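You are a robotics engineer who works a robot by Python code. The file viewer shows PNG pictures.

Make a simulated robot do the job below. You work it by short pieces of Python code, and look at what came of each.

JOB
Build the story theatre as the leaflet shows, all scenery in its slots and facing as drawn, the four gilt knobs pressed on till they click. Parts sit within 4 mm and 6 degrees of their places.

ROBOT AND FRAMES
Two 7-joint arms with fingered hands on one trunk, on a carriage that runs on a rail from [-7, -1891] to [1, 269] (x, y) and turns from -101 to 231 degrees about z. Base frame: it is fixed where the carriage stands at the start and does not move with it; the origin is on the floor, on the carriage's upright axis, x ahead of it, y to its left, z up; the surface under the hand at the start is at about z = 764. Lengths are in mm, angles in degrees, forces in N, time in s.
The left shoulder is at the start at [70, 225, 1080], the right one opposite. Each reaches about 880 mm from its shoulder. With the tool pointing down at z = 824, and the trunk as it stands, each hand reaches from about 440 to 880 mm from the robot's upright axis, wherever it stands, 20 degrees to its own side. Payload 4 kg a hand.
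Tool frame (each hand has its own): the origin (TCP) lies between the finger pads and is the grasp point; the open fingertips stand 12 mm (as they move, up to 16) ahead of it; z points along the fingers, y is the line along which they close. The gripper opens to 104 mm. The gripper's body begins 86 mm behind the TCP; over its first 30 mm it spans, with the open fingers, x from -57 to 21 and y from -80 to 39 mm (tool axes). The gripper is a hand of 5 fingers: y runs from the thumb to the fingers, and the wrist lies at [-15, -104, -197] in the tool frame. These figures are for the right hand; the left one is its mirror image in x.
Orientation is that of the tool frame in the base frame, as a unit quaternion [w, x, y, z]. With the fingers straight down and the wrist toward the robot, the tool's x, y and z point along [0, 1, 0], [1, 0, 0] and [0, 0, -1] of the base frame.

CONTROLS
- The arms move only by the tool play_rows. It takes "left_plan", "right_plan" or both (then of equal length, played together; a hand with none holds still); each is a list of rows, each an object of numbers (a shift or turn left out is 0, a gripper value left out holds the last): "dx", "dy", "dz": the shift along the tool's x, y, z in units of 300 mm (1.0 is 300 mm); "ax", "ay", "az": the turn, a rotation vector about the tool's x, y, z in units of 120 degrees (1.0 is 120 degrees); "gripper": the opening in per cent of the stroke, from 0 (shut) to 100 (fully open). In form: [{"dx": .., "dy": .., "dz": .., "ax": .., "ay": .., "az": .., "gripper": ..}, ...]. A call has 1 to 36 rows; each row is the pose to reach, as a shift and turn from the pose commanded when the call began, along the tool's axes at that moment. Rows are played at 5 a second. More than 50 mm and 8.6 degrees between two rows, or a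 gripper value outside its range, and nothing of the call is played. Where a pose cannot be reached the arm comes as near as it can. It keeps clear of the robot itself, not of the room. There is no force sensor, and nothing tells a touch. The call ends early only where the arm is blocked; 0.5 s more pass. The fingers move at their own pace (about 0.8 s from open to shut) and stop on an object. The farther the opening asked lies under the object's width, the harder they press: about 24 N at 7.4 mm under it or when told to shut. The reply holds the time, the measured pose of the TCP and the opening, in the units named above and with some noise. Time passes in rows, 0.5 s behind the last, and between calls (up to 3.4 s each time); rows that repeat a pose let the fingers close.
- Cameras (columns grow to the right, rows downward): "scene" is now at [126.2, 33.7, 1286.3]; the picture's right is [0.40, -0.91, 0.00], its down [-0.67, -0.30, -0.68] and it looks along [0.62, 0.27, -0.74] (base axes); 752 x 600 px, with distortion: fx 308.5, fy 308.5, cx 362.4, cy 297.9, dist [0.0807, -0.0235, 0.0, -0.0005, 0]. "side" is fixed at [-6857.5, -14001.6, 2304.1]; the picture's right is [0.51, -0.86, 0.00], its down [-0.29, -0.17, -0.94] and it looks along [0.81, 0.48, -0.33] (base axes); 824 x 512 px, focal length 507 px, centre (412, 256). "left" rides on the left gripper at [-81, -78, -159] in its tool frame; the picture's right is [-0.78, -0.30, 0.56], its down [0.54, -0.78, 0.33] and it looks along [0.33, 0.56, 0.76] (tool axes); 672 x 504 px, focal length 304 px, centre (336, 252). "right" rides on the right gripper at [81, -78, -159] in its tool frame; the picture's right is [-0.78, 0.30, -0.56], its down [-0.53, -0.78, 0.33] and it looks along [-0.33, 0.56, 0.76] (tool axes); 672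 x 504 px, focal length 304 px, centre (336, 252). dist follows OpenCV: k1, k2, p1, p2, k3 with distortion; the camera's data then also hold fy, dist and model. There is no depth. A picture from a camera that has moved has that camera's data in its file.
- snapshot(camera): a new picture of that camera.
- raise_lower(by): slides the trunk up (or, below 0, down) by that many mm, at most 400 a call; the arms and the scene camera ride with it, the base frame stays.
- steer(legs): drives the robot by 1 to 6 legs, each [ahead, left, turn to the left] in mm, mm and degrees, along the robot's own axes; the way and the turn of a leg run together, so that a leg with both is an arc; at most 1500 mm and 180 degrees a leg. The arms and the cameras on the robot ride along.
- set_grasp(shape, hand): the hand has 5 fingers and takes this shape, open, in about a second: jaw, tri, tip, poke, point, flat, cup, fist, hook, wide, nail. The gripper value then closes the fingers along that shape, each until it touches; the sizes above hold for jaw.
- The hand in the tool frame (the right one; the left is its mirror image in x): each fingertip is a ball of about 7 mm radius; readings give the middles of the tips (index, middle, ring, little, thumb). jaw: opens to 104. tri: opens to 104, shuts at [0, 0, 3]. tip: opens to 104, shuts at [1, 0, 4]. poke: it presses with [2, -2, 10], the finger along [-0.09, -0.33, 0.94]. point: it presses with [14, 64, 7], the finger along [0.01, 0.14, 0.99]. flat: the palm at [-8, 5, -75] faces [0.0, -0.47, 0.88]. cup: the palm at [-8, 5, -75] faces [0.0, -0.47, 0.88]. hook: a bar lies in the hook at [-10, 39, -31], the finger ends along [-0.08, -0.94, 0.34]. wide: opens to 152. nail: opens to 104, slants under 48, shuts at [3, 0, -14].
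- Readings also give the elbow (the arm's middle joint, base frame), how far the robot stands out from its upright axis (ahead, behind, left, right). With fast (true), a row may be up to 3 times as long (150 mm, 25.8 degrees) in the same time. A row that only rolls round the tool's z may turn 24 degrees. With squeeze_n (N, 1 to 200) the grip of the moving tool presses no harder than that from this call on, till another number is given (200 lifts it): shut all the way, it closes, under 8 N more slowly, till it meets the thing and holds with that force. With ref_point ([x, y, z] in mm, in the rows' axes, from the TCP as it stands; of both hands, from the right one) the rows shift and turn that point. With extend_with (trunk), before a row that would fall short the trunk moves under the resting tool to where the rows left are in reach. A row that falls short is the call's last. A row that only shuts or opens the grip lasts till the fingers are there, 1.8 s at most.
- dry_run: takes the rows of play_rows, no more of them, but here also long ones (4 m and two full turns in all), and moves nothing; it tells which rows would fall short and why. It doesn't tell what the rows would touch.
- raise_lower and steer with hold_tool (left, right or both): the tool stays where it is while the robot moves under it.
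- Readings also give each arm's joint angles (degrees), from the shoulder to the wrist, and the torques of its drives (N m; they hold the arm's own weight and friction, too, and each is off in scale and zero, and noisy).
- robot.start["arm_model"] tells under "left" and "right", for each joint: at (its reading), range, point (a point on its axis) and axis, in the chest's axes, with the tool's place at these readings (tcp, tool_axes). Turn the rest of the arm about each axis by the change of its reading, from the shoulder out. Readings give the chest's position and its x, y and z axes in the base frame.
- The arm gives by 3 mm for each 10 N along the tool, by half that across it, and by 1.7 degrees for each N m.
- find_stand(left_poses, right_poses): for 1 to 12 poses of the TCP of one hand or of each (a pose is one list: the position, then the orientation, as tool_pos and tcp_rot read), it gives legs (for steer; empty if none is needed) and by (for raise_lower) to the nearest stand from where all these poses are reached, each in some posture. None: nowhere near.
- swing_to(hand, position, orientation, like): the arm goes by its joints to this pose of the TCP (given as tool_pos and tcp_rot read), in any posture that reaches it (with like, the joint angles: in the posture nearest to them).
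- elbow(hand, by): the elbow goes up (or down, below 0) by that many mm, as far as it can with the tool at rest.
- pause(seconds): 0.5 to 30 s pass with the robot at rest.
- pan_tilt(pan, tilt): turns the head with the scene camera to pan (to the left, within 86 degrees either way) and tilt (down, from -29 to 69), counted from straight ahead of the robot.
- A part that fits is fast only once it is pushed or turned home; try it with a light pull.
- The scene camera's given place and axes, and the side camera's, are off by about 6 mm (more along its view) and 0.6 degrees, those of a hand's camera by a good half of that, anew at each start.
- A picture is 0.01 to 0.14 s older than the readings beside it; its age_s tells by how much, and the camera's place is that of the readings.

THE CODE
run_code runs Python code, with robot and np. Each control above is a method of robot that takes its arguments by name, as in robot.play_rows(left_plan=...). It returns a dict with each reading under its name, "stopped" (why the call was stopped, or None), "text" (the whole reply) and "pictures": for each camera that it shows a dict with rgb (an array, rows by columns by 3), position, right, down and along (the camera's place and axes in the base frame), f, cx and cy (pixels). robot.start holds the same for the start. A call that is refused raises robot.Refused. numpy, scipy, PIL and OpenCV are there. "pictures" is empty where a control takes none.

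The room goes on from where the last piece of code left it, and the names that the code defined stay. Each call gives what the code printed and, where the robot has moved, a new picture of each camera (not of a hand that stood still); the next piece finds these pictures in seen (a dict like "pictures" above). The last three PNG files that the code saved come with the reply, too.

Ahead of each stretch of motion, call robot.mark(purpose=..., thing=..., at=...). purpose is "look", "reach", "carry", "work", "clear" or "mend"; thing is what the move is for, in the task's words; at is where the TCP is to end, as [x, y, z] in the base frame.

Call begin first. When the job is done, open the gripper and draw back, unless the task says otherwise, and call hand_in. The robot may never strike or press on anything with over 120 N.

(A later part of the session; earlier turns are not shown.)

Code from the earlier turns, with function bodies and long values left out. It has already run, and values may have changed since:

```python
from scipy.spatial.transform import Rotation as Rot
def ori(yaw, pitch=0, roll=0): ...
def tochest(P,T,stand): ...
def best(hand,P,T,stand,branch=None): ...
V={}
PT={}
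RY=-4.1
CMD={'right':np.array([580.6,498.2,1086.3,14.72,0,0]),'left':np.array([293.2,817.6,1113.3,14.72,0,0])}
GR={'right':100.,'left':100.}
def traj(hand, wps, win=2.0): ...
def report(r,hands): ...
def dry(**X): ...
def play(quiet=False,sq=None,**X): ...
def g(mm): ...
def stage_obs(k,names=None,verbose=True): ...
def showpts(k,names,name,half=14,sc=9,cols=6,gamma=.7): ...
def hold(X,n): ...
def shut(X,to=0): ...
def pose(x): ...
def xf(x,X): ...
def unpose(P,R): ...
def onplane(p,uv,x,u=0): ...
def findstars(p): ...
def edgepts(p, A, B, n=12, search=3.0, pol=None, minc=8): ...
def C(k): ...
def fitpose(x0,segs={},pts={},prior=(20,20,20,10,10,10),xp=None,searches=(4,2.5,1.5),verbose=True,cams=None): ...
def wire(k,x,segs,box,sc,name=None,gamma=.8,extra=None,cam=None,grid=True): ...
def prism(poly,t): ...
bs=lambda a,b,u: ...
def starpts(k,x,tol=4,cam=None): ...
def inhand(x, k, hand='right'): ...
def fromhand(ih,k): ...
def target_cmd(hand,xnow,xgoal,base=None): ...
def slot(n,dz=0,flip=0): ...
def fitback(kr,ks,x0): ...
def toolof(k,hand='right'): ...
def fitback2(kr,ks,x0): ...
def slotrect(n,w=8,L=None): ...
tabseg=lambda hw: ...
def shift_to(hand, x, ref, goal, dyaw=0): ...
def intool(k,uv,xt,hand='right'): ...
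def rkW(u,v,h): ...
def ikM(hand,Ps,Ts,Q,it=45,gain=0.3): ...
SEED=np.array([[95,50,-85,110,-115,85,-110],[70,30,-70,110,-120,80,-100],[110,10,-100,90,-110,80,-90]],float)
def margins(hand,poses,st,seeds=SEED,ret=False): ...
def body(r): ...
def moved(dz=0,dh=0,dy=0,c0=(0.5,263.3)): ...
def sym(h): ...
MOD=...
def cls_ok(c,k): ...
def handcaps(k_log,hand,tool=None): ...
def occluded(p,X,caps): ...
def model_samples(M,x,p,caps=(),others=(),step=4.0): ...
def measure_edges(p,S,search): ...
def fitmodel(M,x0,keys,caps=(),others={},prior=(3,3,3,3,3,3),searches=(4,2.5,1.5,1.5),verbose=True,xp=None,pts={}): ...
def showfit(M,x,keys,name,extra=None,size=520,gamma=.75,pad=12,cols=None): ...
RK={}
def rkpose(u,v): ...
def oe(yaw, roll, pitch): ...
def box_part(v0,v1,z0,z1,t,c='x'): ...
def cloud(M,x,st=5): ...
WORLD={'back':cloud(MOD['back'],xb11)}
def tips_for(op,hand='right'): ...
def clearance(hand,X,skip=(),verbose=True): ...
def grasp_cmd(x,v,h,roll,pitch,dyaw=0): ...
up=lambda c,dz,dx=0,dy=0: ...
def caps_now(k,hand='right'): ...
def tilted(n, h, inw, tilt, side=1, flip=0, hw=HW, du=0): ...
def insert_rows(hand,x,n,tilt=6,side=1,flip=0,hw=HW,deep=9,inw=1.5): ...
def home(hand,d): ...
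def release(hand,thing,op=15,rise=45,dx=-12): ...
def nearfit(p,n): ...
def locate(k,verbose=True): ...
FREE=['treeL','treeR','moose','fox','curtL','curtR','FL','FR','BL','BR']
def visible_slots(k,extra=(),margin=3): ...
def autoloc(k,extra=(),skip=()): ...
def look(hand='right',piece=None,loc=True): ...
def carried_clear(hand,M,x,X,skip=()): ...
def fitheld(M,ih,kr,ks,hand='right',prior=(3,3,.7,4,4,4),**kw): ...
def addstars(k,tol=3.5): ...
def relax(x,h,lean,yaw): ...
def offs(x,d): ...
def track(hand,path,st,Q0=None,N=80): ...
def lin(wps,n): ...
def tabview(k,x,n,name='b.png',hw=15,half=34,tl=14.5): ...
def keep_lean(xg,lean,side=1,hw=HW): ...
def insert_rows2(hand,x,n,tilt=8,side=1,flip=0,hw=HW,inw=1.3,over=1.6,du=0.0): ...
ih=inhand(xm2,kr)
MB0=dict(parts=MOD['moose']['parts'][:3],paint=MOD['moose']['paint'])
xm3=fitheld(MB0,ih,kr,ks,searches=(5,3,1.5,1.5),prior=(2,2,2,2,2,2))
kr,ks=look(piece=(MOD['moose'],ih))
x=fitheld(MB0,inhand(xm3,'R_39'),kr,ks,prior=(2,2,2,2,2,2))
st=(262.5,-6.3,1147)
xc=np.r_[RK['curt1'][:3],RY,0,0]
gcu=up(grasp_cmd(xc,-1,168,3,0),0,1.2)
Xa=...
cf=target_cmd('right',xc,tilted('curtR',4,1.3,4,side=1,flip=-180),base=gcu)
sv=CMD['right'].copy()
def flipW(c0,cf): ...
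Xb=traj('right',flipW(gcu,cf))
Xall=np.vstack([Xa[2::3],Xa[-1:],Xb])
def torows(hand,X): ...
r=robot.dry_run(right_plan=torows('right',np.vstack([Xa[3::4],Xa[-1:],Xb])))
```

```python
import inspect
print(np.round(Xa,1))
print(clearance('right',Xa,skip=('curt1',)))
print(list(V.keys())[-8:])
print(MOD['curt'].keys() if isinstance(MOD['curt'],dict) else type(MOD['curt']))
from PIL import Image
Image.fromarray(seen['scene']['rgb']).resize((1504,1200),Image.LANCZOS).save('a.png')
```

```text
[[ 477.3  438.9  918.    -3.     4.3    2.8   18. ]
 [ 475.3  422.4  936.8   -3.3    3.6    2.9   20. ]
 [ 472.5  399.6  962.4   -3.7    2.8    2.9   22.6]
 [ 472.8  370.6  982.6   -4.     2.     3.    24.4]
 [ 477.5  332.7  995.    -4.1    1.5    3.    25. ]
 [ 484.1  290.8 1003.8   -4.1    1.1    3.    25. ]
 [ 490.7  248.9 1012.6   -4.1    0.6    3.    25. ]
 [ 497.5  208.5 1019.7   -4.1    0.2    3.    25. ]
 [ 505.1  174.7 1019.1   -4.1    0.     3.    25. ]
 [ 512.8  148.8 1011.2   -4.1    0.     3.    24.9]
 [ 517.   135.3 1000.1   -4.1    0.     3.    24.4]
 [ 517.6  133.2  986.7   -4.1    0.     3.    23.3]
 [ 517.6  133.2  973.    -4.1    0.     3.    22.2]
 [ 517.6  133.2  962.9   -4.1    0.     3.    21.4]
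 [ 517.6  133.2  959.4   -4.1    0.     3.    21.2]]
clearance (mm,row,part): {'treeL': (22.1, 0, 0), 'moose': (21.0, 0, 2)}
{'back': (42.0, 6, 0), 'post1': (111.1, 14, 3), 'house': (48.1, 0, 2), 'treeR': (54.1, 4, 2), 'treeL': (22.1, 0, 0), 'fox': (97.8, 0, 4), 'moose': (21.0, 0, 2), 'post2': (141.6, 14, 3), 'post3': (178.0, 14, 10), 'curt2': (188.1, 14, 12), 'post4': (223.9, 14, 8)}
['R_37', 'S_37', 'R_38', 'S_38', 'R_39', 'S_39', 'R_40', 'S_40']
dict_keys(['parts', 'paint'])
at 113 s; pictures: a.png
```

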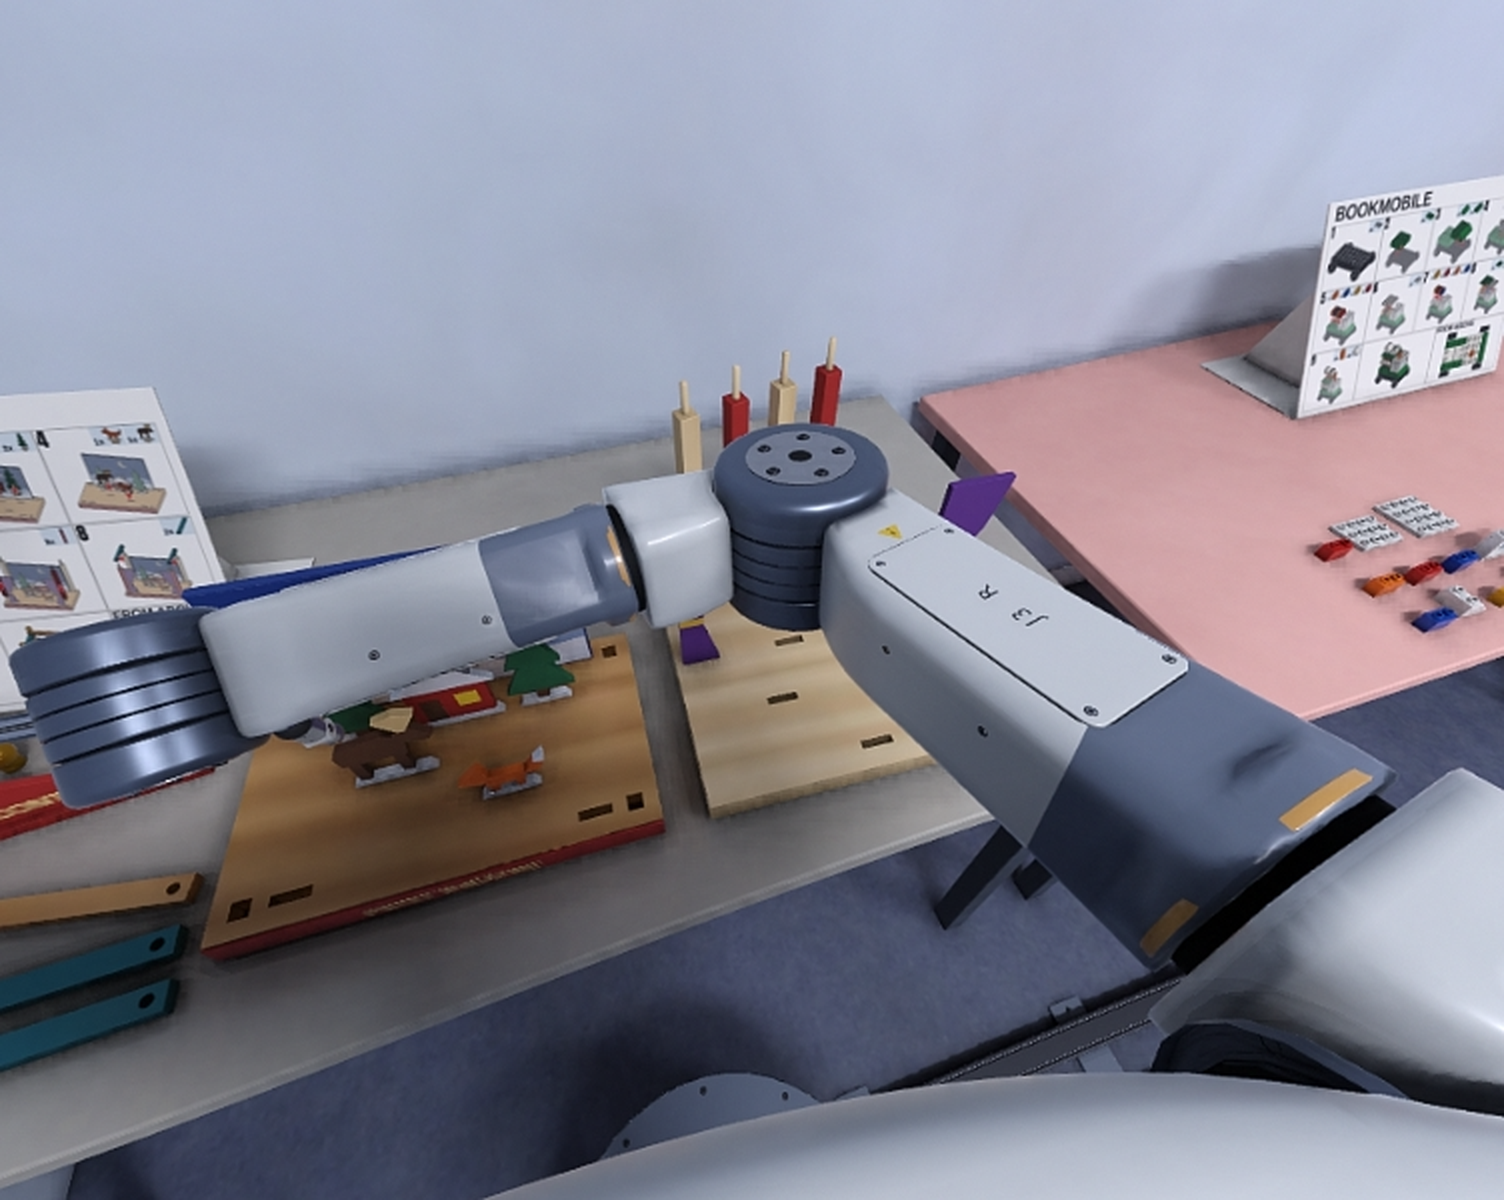

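```python
robot.mark(purpose='reach',thing='curtain',at=[float(v) for v in gcu[:3]])
r=play(right=shut(Xa),sq=8)
kr,ks=look('right')
print(kr,ks)
```

```text
right t 117.9 cmd [517.65 133.2  959.37  -4.1    0.     3.  ] 
  meas-cmd [ 1.25 -0.2   1.73  0.28  0.23 -0.24] open 1.5 q [89.8, 37.5, -87.8, 117.8, -125.2, 82.0, -99.3] 
  tq [14.91, 0.17, 6.85, 0.4, -0.74, -0.15, 0.0] chest z 1145.0 elbow [305.3, -187.1, 1145.6] 
  tips [[8.5, 7.0, 5.0], [-8.7, 7.2, 4.1], [-25.3, -6.8, -60.5], [-34.9, -7.9, -66.0], [-0.3, -11.6, 3.0]]
['BR'] R_41 e [ 0.65  0.58  0.23  0.03 -0.04  0.01] n 1 rms px 0.04
['curtL', 'curtR', 'FL', 'FR', 'BR'] S_41 e [-0.02  0.08 -0.02  0.01  0.01 -0.  ] n 5 rms px 0.05
R_41 S_41
at 118 s; pictures: scene, right, side
```

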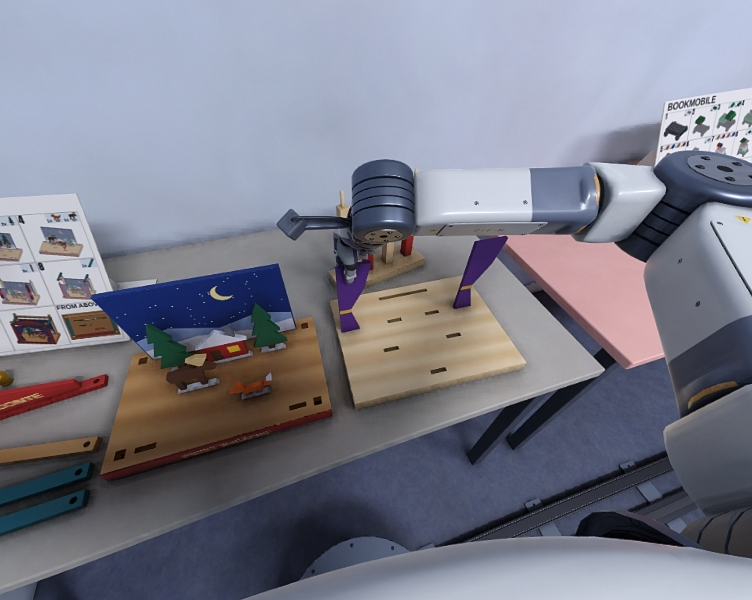

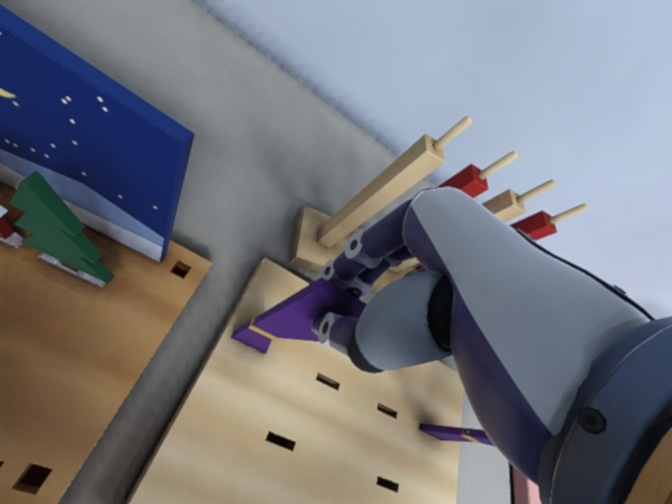

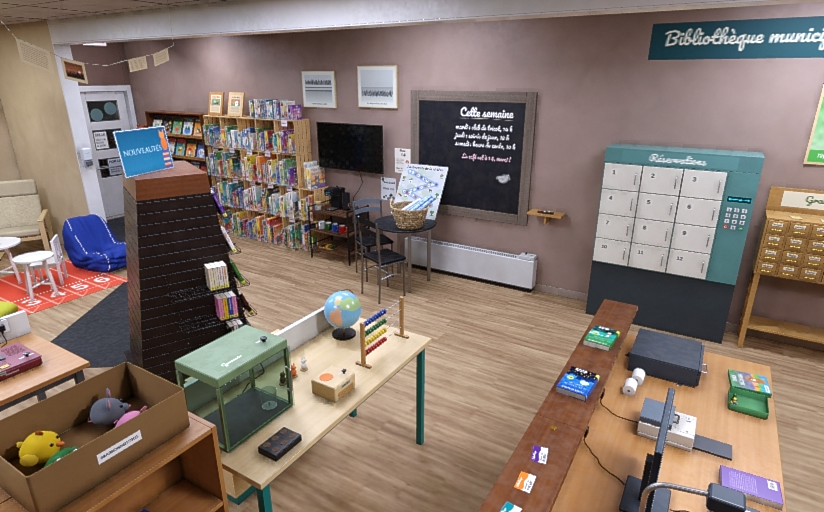

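```python
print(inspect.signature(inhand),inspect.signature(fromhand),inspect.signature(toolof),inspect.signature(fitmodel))
M=MOD['curt']
Pm,Tm=toolof(kr,'right')
ih=inhand(xc,Pm,Tm) if len(inspect.signature(inhand).parameters)==3 else None
print(ih)
```

```text
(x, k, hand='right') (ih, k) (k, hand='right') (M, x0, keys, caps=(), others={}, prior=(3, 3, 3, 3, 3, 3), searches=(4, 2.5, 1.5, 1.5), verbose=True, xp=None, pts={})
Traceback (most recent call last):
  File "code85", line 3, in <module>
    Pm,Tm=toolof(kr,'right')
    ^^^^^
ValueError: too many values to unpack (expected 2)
at 118 s; pictures: none, as the robot has not moved
```

```python
print(toolof(kr,'right'))
ih=inhand(xc,kr)
print(ih)
res=fitheld(M,ih,kr,ks)
print(res)
```

```text
[518.02 132.4  958.81  -3.84   0.13   2.74]
(array([-89.56,  94.06, 315.37]), array([[ 0.3 , -0.8 ,  0.52],
       [-0.77, -0.52, -0.36],
       [ 0.56, -0.29, -0.77]]))
  {'R_41': (57, 0.2), 'S_41': (34, 0.22)} 
  pose [516.8  134.86 791.11  -1.27  -0.39   0.11] sd [0.17 0.25 0.43 0.36 0.09 0.12]
  pred [516.52 134.2  791.37  -4.1    0.    -0.  ] tool [518.02 132.4  958.81  -3.84   0.13   2.74]
[516.8  134.86 791.11  -1.27  -0.39   0.11]
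at 118 s; pictures: none, as the robot has not moved
```

```python
x=np.array(res); x[2]=xc[2]
WORLD.pop('curt1',None)
xg=tilted('curtR',6,1.3,4,side=1,flip=-180)
cf=target_cmd('right',x,xg)
print(xg,cf)
W=flipW(CMD['right'],cf)
for w in W: print(w)
Xb=traj('right',W)
print(np.round(Xb,1))
print(clearance('right',Xb))
print(carried_clear('right',M,x,Xb))
print(dry(right=Xb))
```

```text
[ 382.66  274.1   818.1  -183.36    0.      4.  ] [ 381.4   287.23  985.59 -186.16   -0.58    6.87]
(array([517.65, 133.2 , 985.37,  -4.1 ,   0.  ,   3.  ]), None, 10)
(array([ 511.65,  133.2 , 1004.37,   -4.1 ,    0.  ,    3.  ]), None, 20)
(array([ 465. ,  150. , 1012. ,  -69.1,    0. ,    3. ]), None, 30)
(array([ 410.  ,  215.  , 1012.  , -144.1 ,    0.  ,    6.87]), None, 30)
(array([ 383.4 ,  281.23, 1007.59, -186.16,   -0.58,    6.87]), None, 30)
(array([ 381.4 ,  287.23,  985.59, -186.16,   -0.58,    6.87]), None, 8)
[[ 517.6  133.2  961.9   -4.1    0.     3.     0. ]
 [ 517.6  133.2  968.9   -4.1    0.     3.     0. ]
 [ 517.4  133.2  979.    -4.1    0.     3.     0. ]
 [ 515.   133.3  991.8   -4.3    0.     3.     0. ]
 [ 510.1  134.1 1002.1   -7.5    0.     3.     0. ]
 [ 504.4  135.8 1005.6  -14.2    0.     3.     0. ]
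 [ 498.8  137.8 1006.5  -22.     0.     3.     0. ]
 [ 493.2  139.8 1007.4  -29.8    0.     3.     0. ]
 [ 487.6  141.9 1008.3  -37.6    0.     3.     0. ]
 [ 482.   143.9 1009.2  -45.4    0.     3.     0. ]
 [ 476.4  145.9 1010.1  -53.2    0.     3.     0. ]
 [ 470.8  147.9 1011.1  -61.     0.     3.     0. ]
 [ 465.2  151.1 1011.7  -68.8    0.     3.1    0. ]
 [ 459.5  156.5 1012.   -76.6    0.     3.4    0. ]
 [ 453.8  163.3 1012.   -84.4    0.     3.8    0. ]
 [ 448.1  170.  1012.   -92.2    0.     4.2    0. ]
 [ 442.3  176.8 1012.  -100.     0.     4.6    0. ]
 [ 436.6  183.5 1012.  -107.8    0.     5.     0. ]
 [ 430.9  190.3 1012.  -115.6    0.     5.4    0. ]
 [ 425.2  197.1 1012.  -123.4    0.     5.8    0. ]
 [ 419.5  203.8 1012.  -131.2    0.     6.2    0. ]
 [ 413.8  210.8 1012.  -139.    -0.     6.6    0. ]
 [ 408.4  219.9 1011.6 -146.8   -0.1    6.8    0. ]
 [ 403.4  231.5 1010.9 -154.6   -0.1    6.9    0. ]
 [ 398.4  243.8 1010.1 -162.4   -0.3    6.9    0. ]
 [ 393.5  256.1 1009.3 -170.2   -0.4    6.9    0. ]
 [ 388.5  268.4 1008.4 -178.    -0.5    6.9    0. ]
 [ 384.7  278.2 1006.  -183.9   -0.5    6.9    0. ]
 [ 382.8  283.2 1000.4 -186.1   -0.6    6.9    0. ]
 [ 382.1  285.2  992.9 -186.2   -0.6    6.9    0. ]
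 [ 381.6  286.7  987.5 -186.2   -0.6    6.9    0. ]
 [ 381.4  287.2  985.6 -186.2   -0.6    6.9    0. ]]
clearance (mm,row,part): {}
{'back': (99.0, 0, 1), 'curt2': (188.9, 0, 12), 'post1': (119.2, 0, 3), 'post2': (142.0, 0, 10), 'post3': (178.1, 0, 8), 'post4': (224.0, 0, 8), 'house': (163.4, 31, 4), 'treeR': (122.5, 31, 5), 'treeL': (208.0, 31, 8), 'fox': (132.3, 31, 4), 'moose': (162.4, 31, 4)}
carried clearance {}
{'back': (95.4, 0), 'curt2': (200.7, 0), 'post1': (148.6, 0), 'post2': (168.1, 0), 'post3': (202.5, 0), 'post4': (246.7, 0), 'house': (136.9, 27), 'treeR': (103.9, 17), 'treeL': (193.6, 31), 'fox': (38.6, 28), 'moose': (132.8, 31)}
32 rows: every row is in reach
right fingertips at the last pose, as now bent (base frame): [[373.0, 277.0, 981.0], [374.0, 294.0, 980.0], [391.0, 317.0, 1042.0], [393.0, 328.0, 1046.0], [392.0, 285.0, 982.0]]
{'stopped': None, 'text': 'every row is in reach\nright fingertips at the last pose, as now bent (base frame): [[373.0, 277.0, 981.0], [374.0, 294.0, 980.0], [391.0, 317.0, 1042.0], [393.0, 328.0, 1046.0], [392.0, 285.0, 982.0]]', 'every row is in reach': '', 'right fingertips at the last pose, as now bent (base frame)': [[373.0, 277.0, 981.0], [374.0, 294.0, 980.0], [391.0, 317.0, 1042.0], [393.0, 328.0, 1046.0], [392.0, 285.0, 982.0]], 'pictures': {}}
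at 118 s; pictures: scene, side
```

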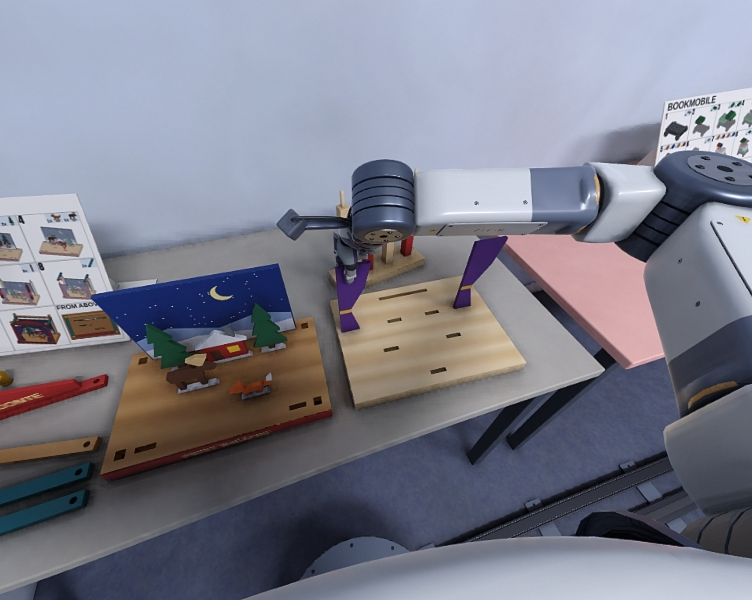

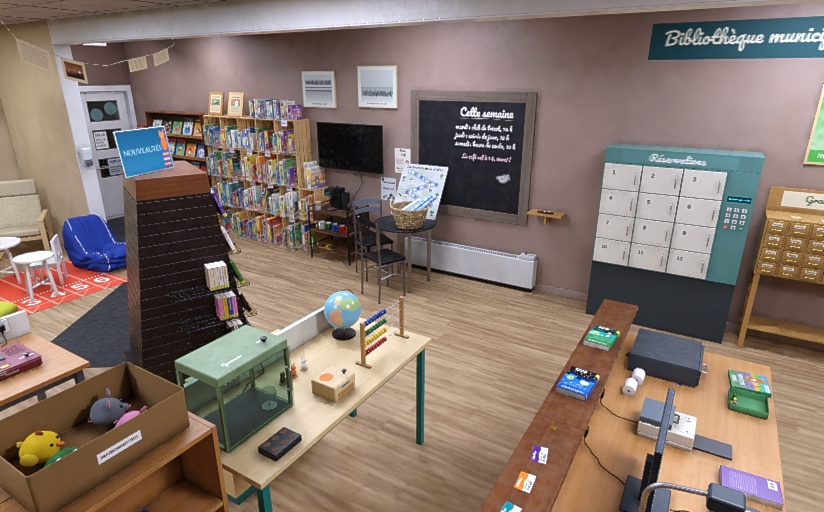

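```python
robot.mark(purpose='carry',thing='curtain',at=[float(v) for v in cf[:3]])
r=play(right=Xb)
ih=inhand(x,kr)
FREE_=list(FREE); print(FREE)
kr,ks=look('right',piece=(M,ih))
x=fitheld(M,ih,kr,ks,yaw0=-183)
showfit(M,x,[kr,ks],'a.png')
tabview(kr,x,'curtR')
```

```text
right t 124.7 cmd [ 381.4   287.23  985.59 -186.16   -0.58    6.87] 
  meas-cmd [-1.1  -1.53  0.81  0.42  0.07  0.09] open 2.4 q [109.6, -1.4, -108.4, 82.2, -33.3, 90.9, 75.0] 
  tq [16.25, 2.37, 5.59, -1.32, 0.91, 0.39, -0.02] chest z 1148.2 elbow [368.0, 24.1, 1256.8] 
  tips [[8.5, 7.0, 5.0], [-8.7, 7.2, 4.1], [-25.8, -4.6, -66.0], [-37.5, -6.6, -71.0], [-0.3, -11.6, 3.0]]
['curtL', 'curtR', 'FL', 'FR', 'BL', 'BR']
['curtL', 'FL', 'FR'] R_42 e [-1.18  1.32 -0.28  0.02  0.06 -0.03] n 3 rms px 0.07
['curtL', 'FL', 'FR', 'BR'] S_42 e [-0.05  0.16  0.08  0.01 -0.    0.  ] n 4 rms px 0.05
  {'R_42': (71, 0.2), 'S_42': (32, 0.13)} 
  pose [ 392.03  275.06  817.14 -183.33    3.83    3.17] sd [0.12 0.21 0.21 0.41 0.07 0.11]
  pred [ 381.07  272.17  818.49 -183.      0.01    4.32] tool [379.49 287.   985.28 174.1   -0.46   6.93]
at 125 s; pictures: scene, right, side, a.png, b.png
```

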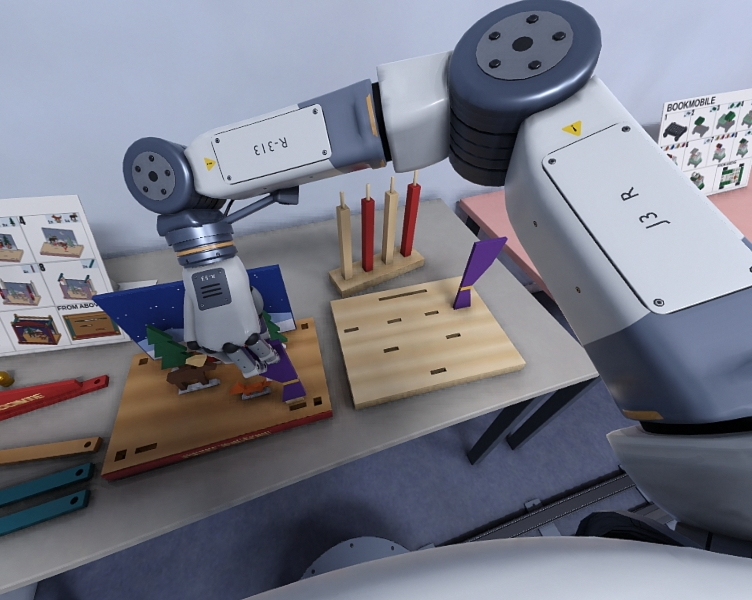

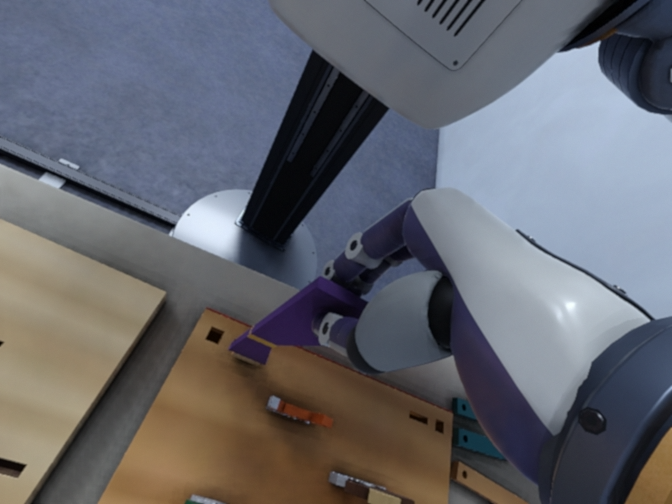

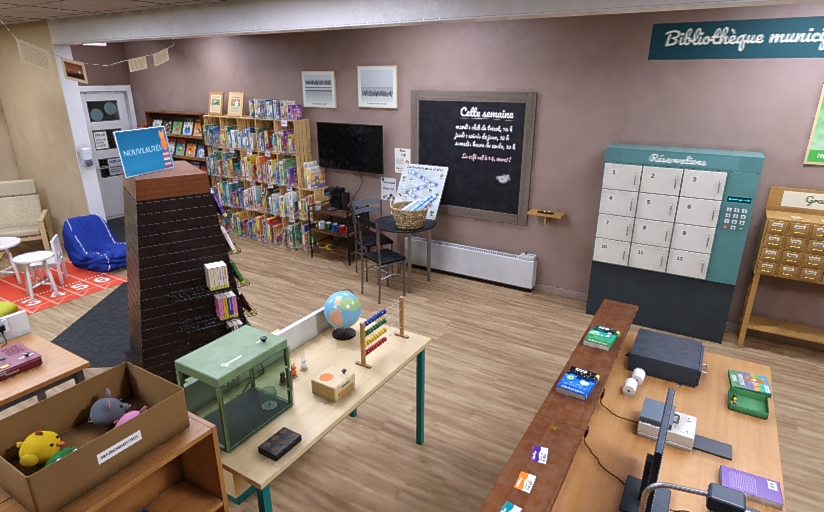

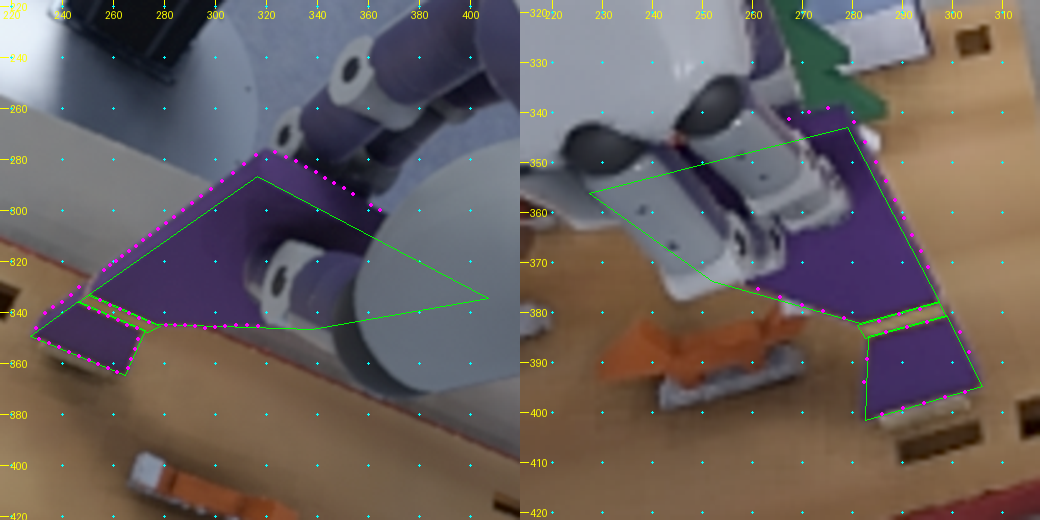

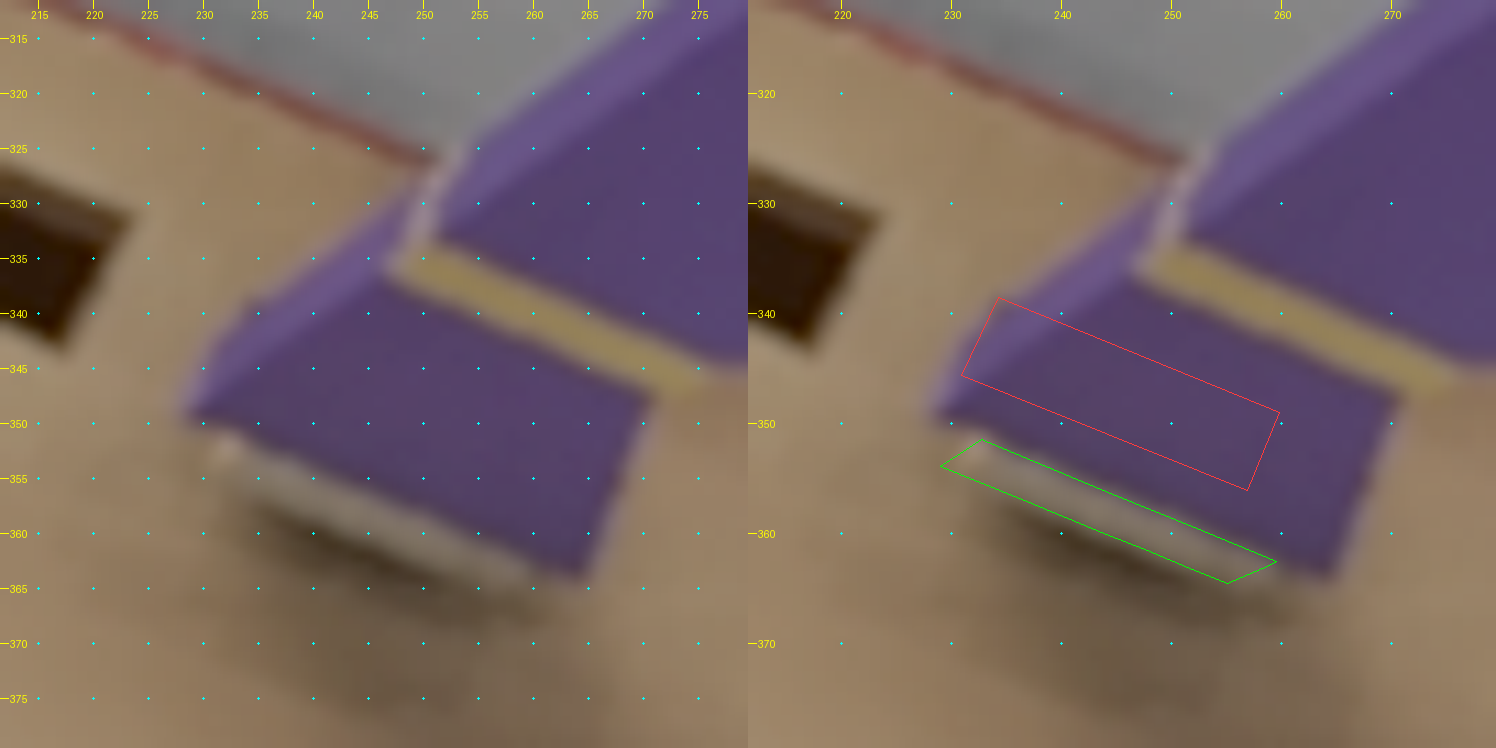

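```python
xg=tilted('curtR',3,1.3,4,side=1,flip=-180)
c1=target_cmd('right',x,xg)
print(xg,c1)
ih=inhand(x,kr)
X=traj('right',[(c1,None,4,1.5)])
print(np.round(X,1))
r=play(right=X)
kr,ks=look('right',piece=(M,ih))
x=fitheld(M,ih,kr,ks,yaw0=-183)
showfit(M,x,[kr,ks],'a.png')
tabview(ks,x,'curtR',half=22)
print(xg)
```

```text
[ 382.66  274.1   815.1  -183.36    0.      4.  ] [ 383.44  288.06  983.75 -186.25    3.2     7.89]
[[ 381.6  287.3  985.4 -186.2   -0.3    7.     0. ]
 [ 382.1  287.5  985.  -186.2    0.7    7.2    0. ]
 [ 382.8  287.8  984.4 -186.2    2.     7.6    0. ]
 [ 383.3  288.   983.9 -186.2    2.9    7.8    0. ]
 [ 383.4  288.1  983.7 -186.2    3.2    7.9    0. ]]
right t 125.9 cmd [ 383.44  288.06  983.75 -186.25    3.2     7.89] 
  meas-cmd [ 0.06 -1.96 -0.55  0.17 -0.06  0.25] open 2.4 q [104.4, -1.8, -104.8, 78.3, -35.5, 96.3, 76.8] 
  tq [15.97, 1.36, 5.7, -1.17, 1.12, 0.47, 0.14] chest z 1149.3 elbow [378.1, 26.6, 1228.6] 
  tips [[8.5, 7.0, 5.0], [-8.7, 7.2, 4.1], [-25.8, -4.6, -66.0], [-37.5, -6.6, -71.0], [-0.3, -11.6, 3.0]]
['curtL', 'FL', 'FR'] R_43 e [-1.29  1.7  -0.88  0.02  0.05  0.04] n 3 rms px 0.08
['curtL', 'FL', 'FR', 'BR'] S_43 e [-0.11  0.08  0.12  0.01  0.   -0.  ] n 4 rms px 0.03
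  {'R_43': (72, 0.27), 'S_43': (34, 0.16)} 
  pose [ 384.98  273.84  814.68 -182.75    0.55    3.99] sd [0.12 0.21 0.2  0.43 0.07 0.11]
  pred [ 383.83  273.57  814.54 -183.      0.21    4.17] tool [382.07 287.84 982.96 174.02   3.1    8.1 ]
[ 382.66  274.1   815.1  -183.36    0.      4.  ]
at 126 s; pictures: scene, right, side, a.png, b.png
```

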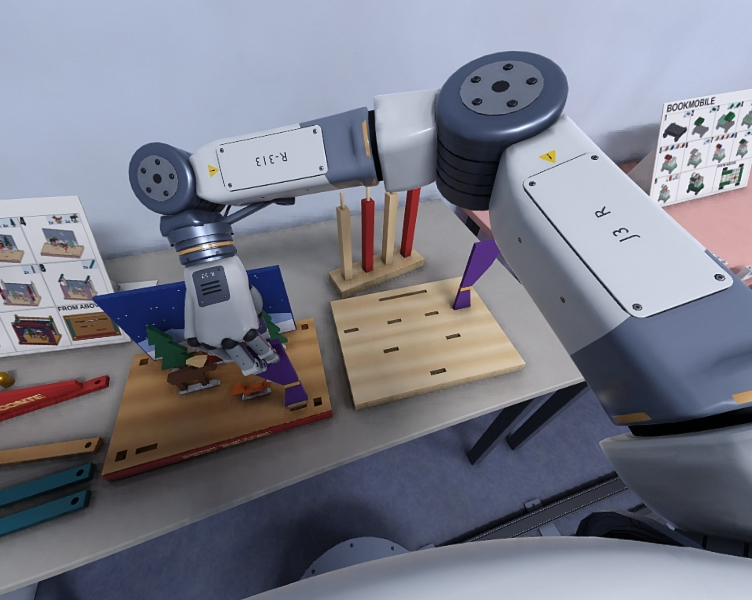

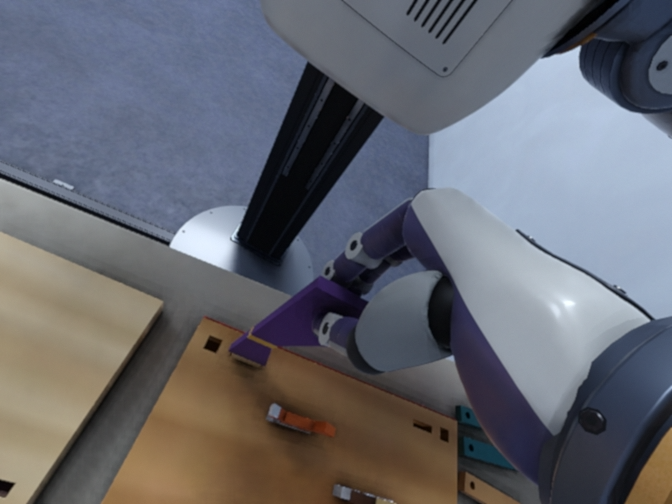

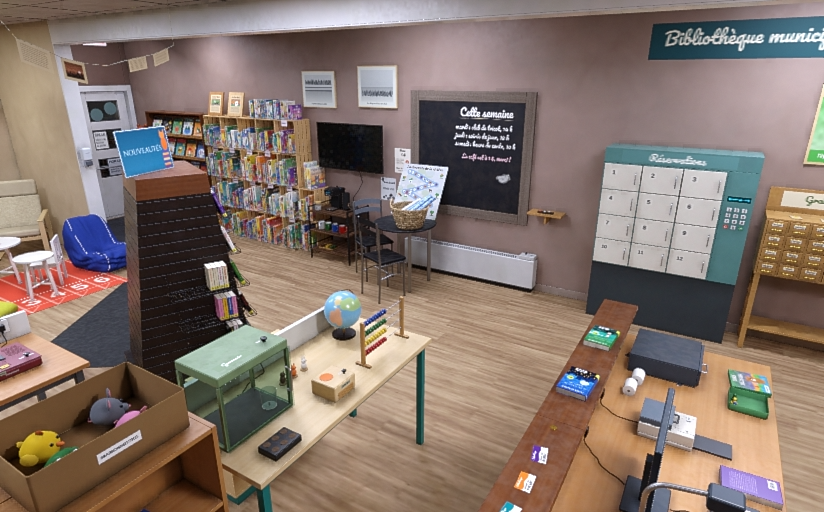

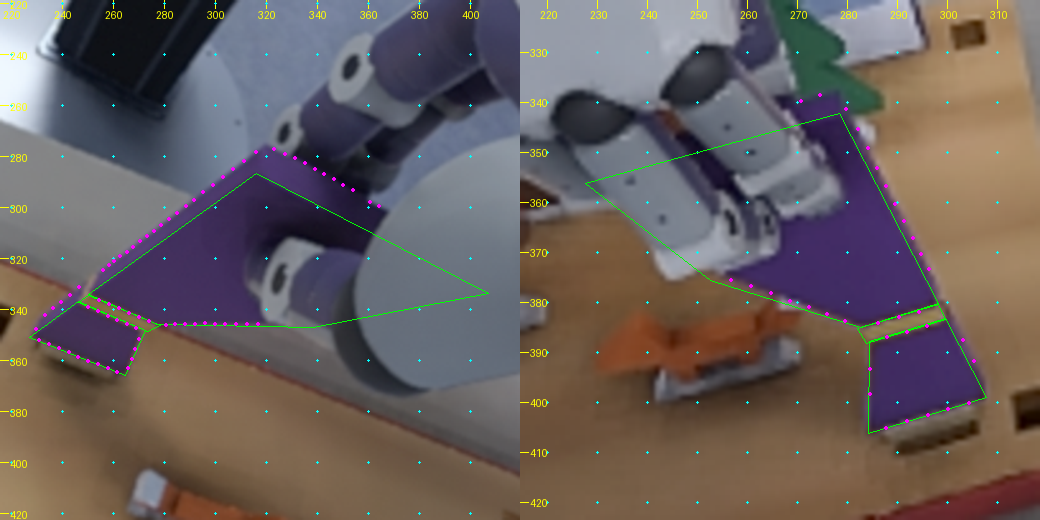

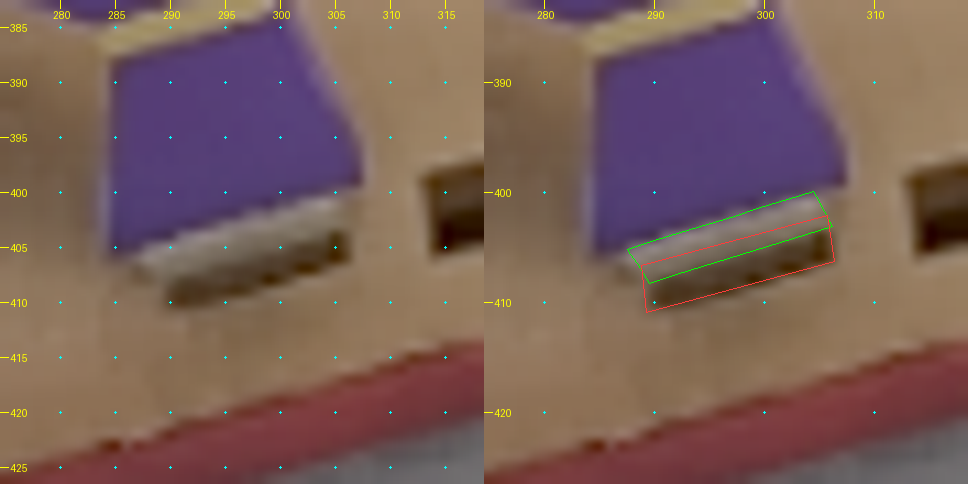

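```python
X=insert_rows2('right',x,'curtR',tilt=4,side=1,flip=-180)
print(type(X)); print(np.round(X,2))
print(target_cmd('right',x,slot('curtR',0,-180)))
```

```text
<class 'numpy.ndarray'>
[[ 381.1   288.36  982.66 -186.86    3.2     7.89    0.  ]
 [ 381.1   288.36  981.96 -186.86    3.2     7.89    0.  ]
 [ 381.1   288.36  980.36 -186.86    3.2     7.89    0.  ]
 [ 381.11  288.66  979.16 -186.86    3.2     7.89    0.  ]
 [ 381.19  289.96  978.96 -186.86    3.2     7.89    0.  ]
 [ 381.27  291.26  978.66 -186.86    3.2     7.89    0.  ]
 [ 381.08  288.01  977.84 -186.79    3.26    6.89    0.  ]
 [ 381.24  284.74  976.76 -186.72    3.43    5.9     0.  ]
 [ 381.39  281.15  975.43 -186.66    3.6     4.91    0.  ]
 [ 381.71  277.39  973.74 -186.59    3.82    3.91    0.  ]
 [ 382.2   276.56  971.74 -186.59    3.99    3.92    0.  ]]
[ 382.2   276.56  964.24 -186.59    3.99    3.92]
at 126 s; pictures: none, as the robot has not moved
```

```python
ih=inhand(x,kr)
r=play(right=X)
kr,ks=look('right',piece=(M,ih))
x=fitheld(M,ih,kr,ks,yaw0=-183)
showfit(M,x,[kr,ks],'a.png')
tabview(ks,x,'curtR',half=22)
print(slot('curtR',0,-180))
```

```text
right t 128.3 cmd [ 382.2   276.56  971.74 -186.59    3.99    3.92] 
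  meas-cmd [-0.4  -2.86  1.66  0.11 -0.17  0.35] open 2.4 q [102.9, 2.5, -104.5, 82.4, -36.5, 92.8, 75.0] 
  tq [16.18, 1.68, 6.22, -0.91, 1.0, 0.37, 0.05] chest z 1149.2 elbow [374.7, 0.5, 1219.5] 
  tips [[8.5, 7.0, 5.0], [-8.7, 7.2, 4.1], [-25.8, -4.6, -66.0], [-37.5, -6.6, -71.0], [-0.3, -11.6, 3.0]]
['curtL', 'FL', 'FR'] R_44 e [-1.36  1.69 -0.49  0.01  0.05  0.02] n 3 rms px 0.07
['curtL', 'FL', 'FR', 'BR'] S_44 e [-0.1   0.09  0.12  0.01  0.   -0.  ] n 4 rms px 0.03
  {'R_44': (71, 0.28), 'S_44': (33, 0.19)} 
  pose [ 382.57  272.82  803.21 -183.77    0.33    0.44] sd [0.12 0.21 0.24 0.4  0.08 0.11]
  pred [ 381.63  273.49  803.31 -183.     -0.02    0.23] tool [379.91 276.37 972.16 173.52   3.88   4.36]
[ 382.67  274.21  794.59 -183.36    0.      0.  ]
at 128 s; pictures: scene, right, side, a.png, b.png
```

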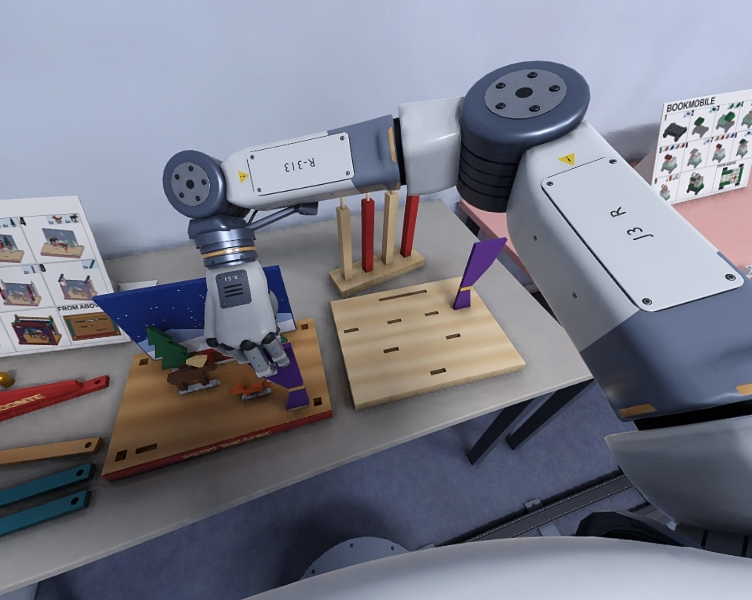

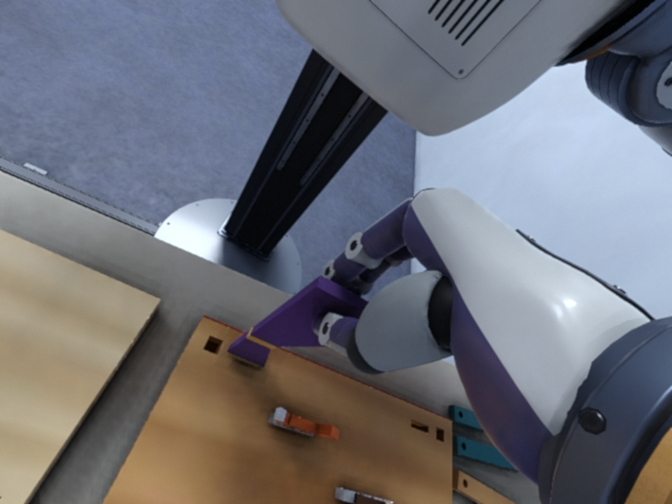

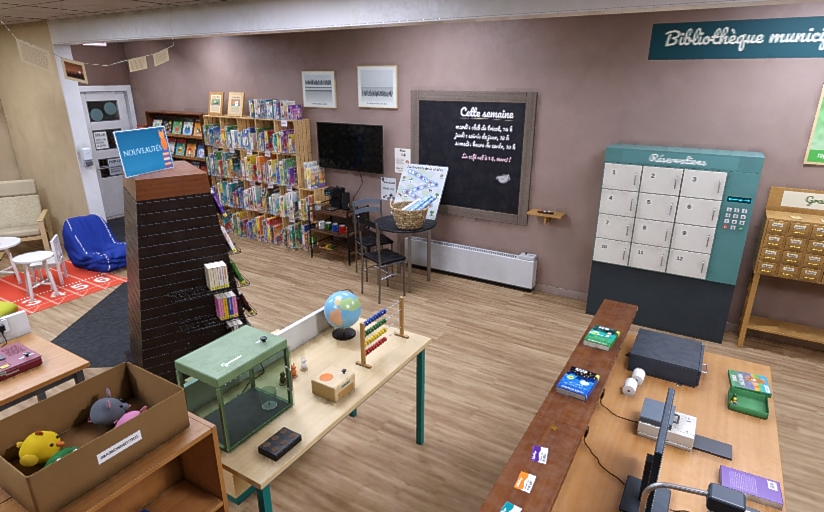

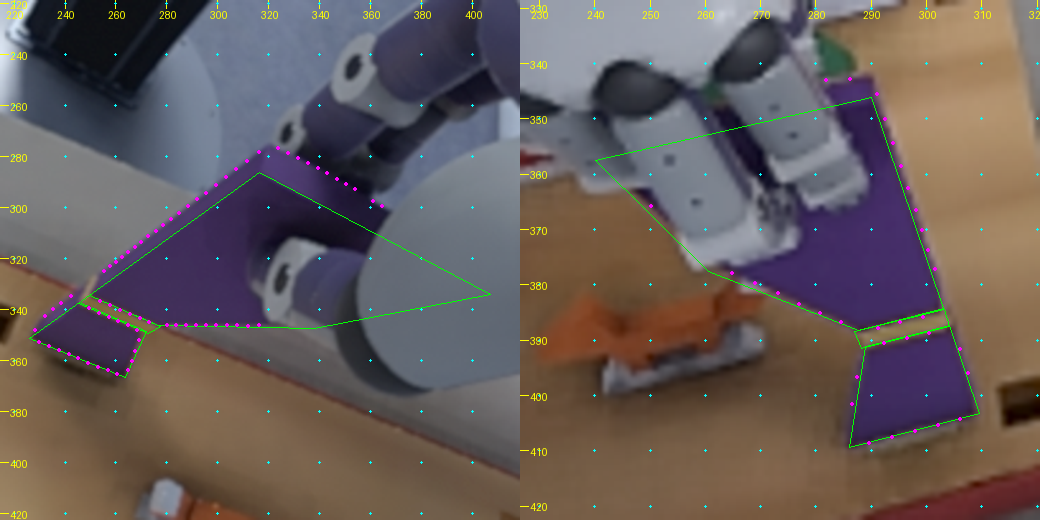

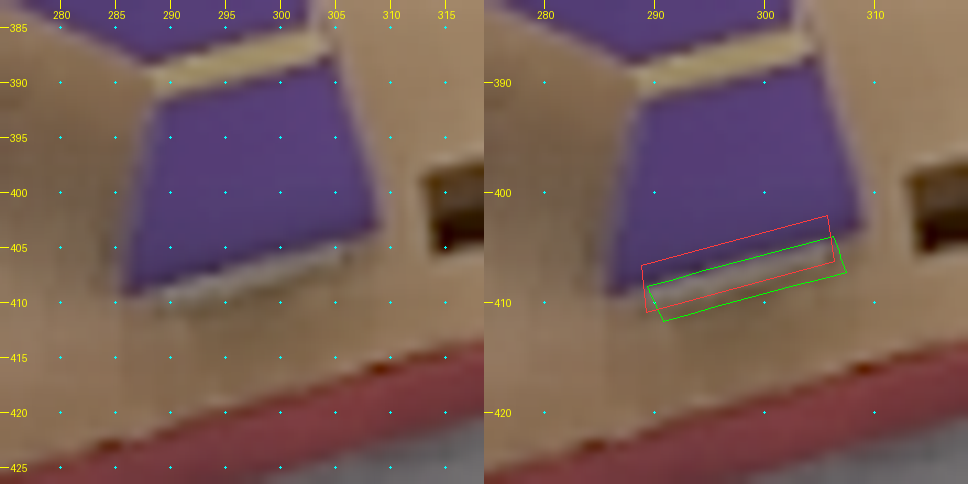

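```python
ih=inhand(x,kr)
r=home('right',10.5)
kr,ks=look('right',piece=(M,ih))
x=fitheld(M,ih,kr,ks,yaw0=-183)
showfit(M,x,[kr,ks],'a.png')
```

```text
right t 129.3 cmd [ 382.2   276.56  961.24 -186.59    3.99    3.92] 
  meas-cmd [-1.7  -0.96  1.46 -0.05 -0.17  0.36] open 3.1 q [102.1, 2.4, -105.0, 82.4, -37.1, 92.2, 74.7] 
  tq [14.41, 0.79, 5.17, -0.79, 0.44, 0.05, -0.05] chest z 1149.1 elbow [377.9, 4.5, 1214.6] 
  tips [[8.5, 7.0, 5.0], [-8.7, 7.2, 4.1], [-25.8, -4.6, -66.0], [-37.5, -6.6, -71.0], [-0.3, -11.6, 3.0]]
['curtL', 'FL', 'FR'] R_45 e [-0.59  0.52 -0.7  -0.04  0.03 -0.06] n 3 rms px 0.08
['curtL', 'FL', 'FR', 'BR'] S_45 e [-0.04  0.12  0.01  0.01 -0.    0.  ] n 4 rms px 0.03
  {'R_45': (65, 0.23), 'S_45': (32, 0.19)} 
  pose [ 382.52  272.99  795.04 -183.69    0.52    0.17] sd [0.14 0.21 0.21 0.43 0.07 0.11]
  pred [ 381.88  272.75  794.05 -183.      0.35    0.3 ] tool [379.13 275.88 963.01 173.47   3.87   4.22]
at 129 s; pictures: scene, right, side, a.png
```

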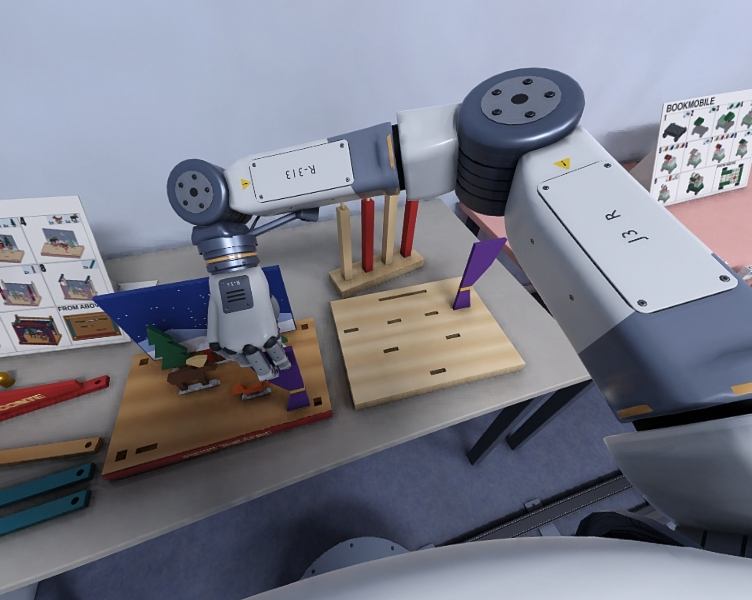

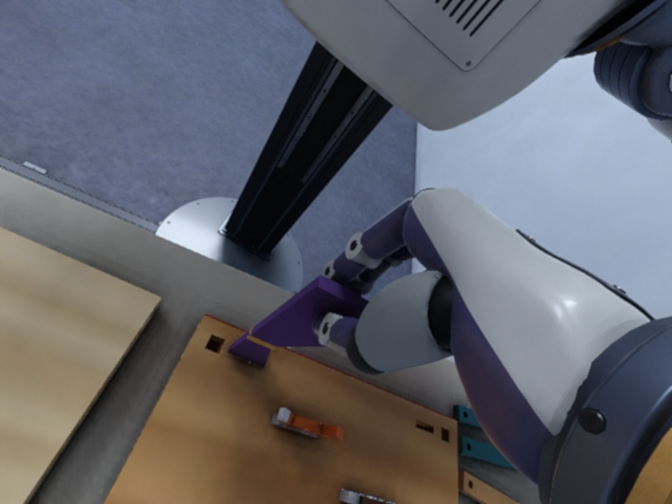

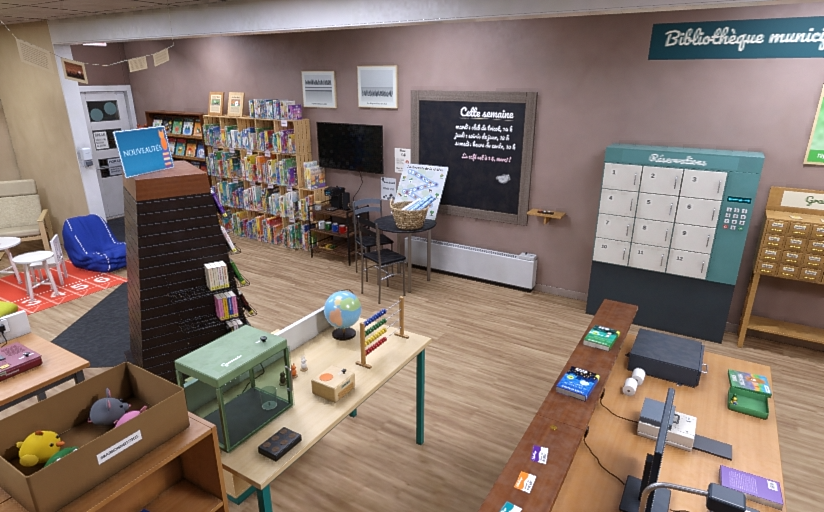

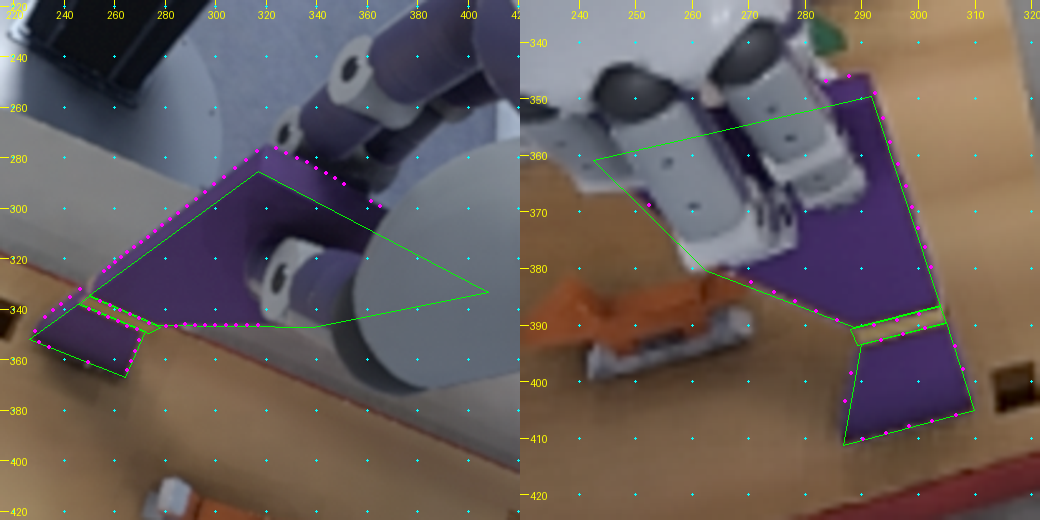

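```python
xcR=slot('curtR',0,-180)
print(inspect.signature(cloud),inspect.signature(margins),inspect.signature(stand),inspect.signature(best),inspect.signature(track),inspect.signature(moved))
print(RK)
print(MOD['postbox'])
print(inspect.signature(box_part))
print({k:np.round(v,1) for k,v in PT.items()})
print([k for k in V])
```

```text
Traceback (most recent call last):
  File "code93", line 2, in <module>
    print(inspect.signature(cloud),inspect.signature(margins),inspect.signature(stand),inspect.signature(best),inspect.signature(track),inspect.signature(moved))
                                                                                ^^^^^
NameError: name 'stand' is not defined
at 129 s; pictures: none, as the robot has not moved
```

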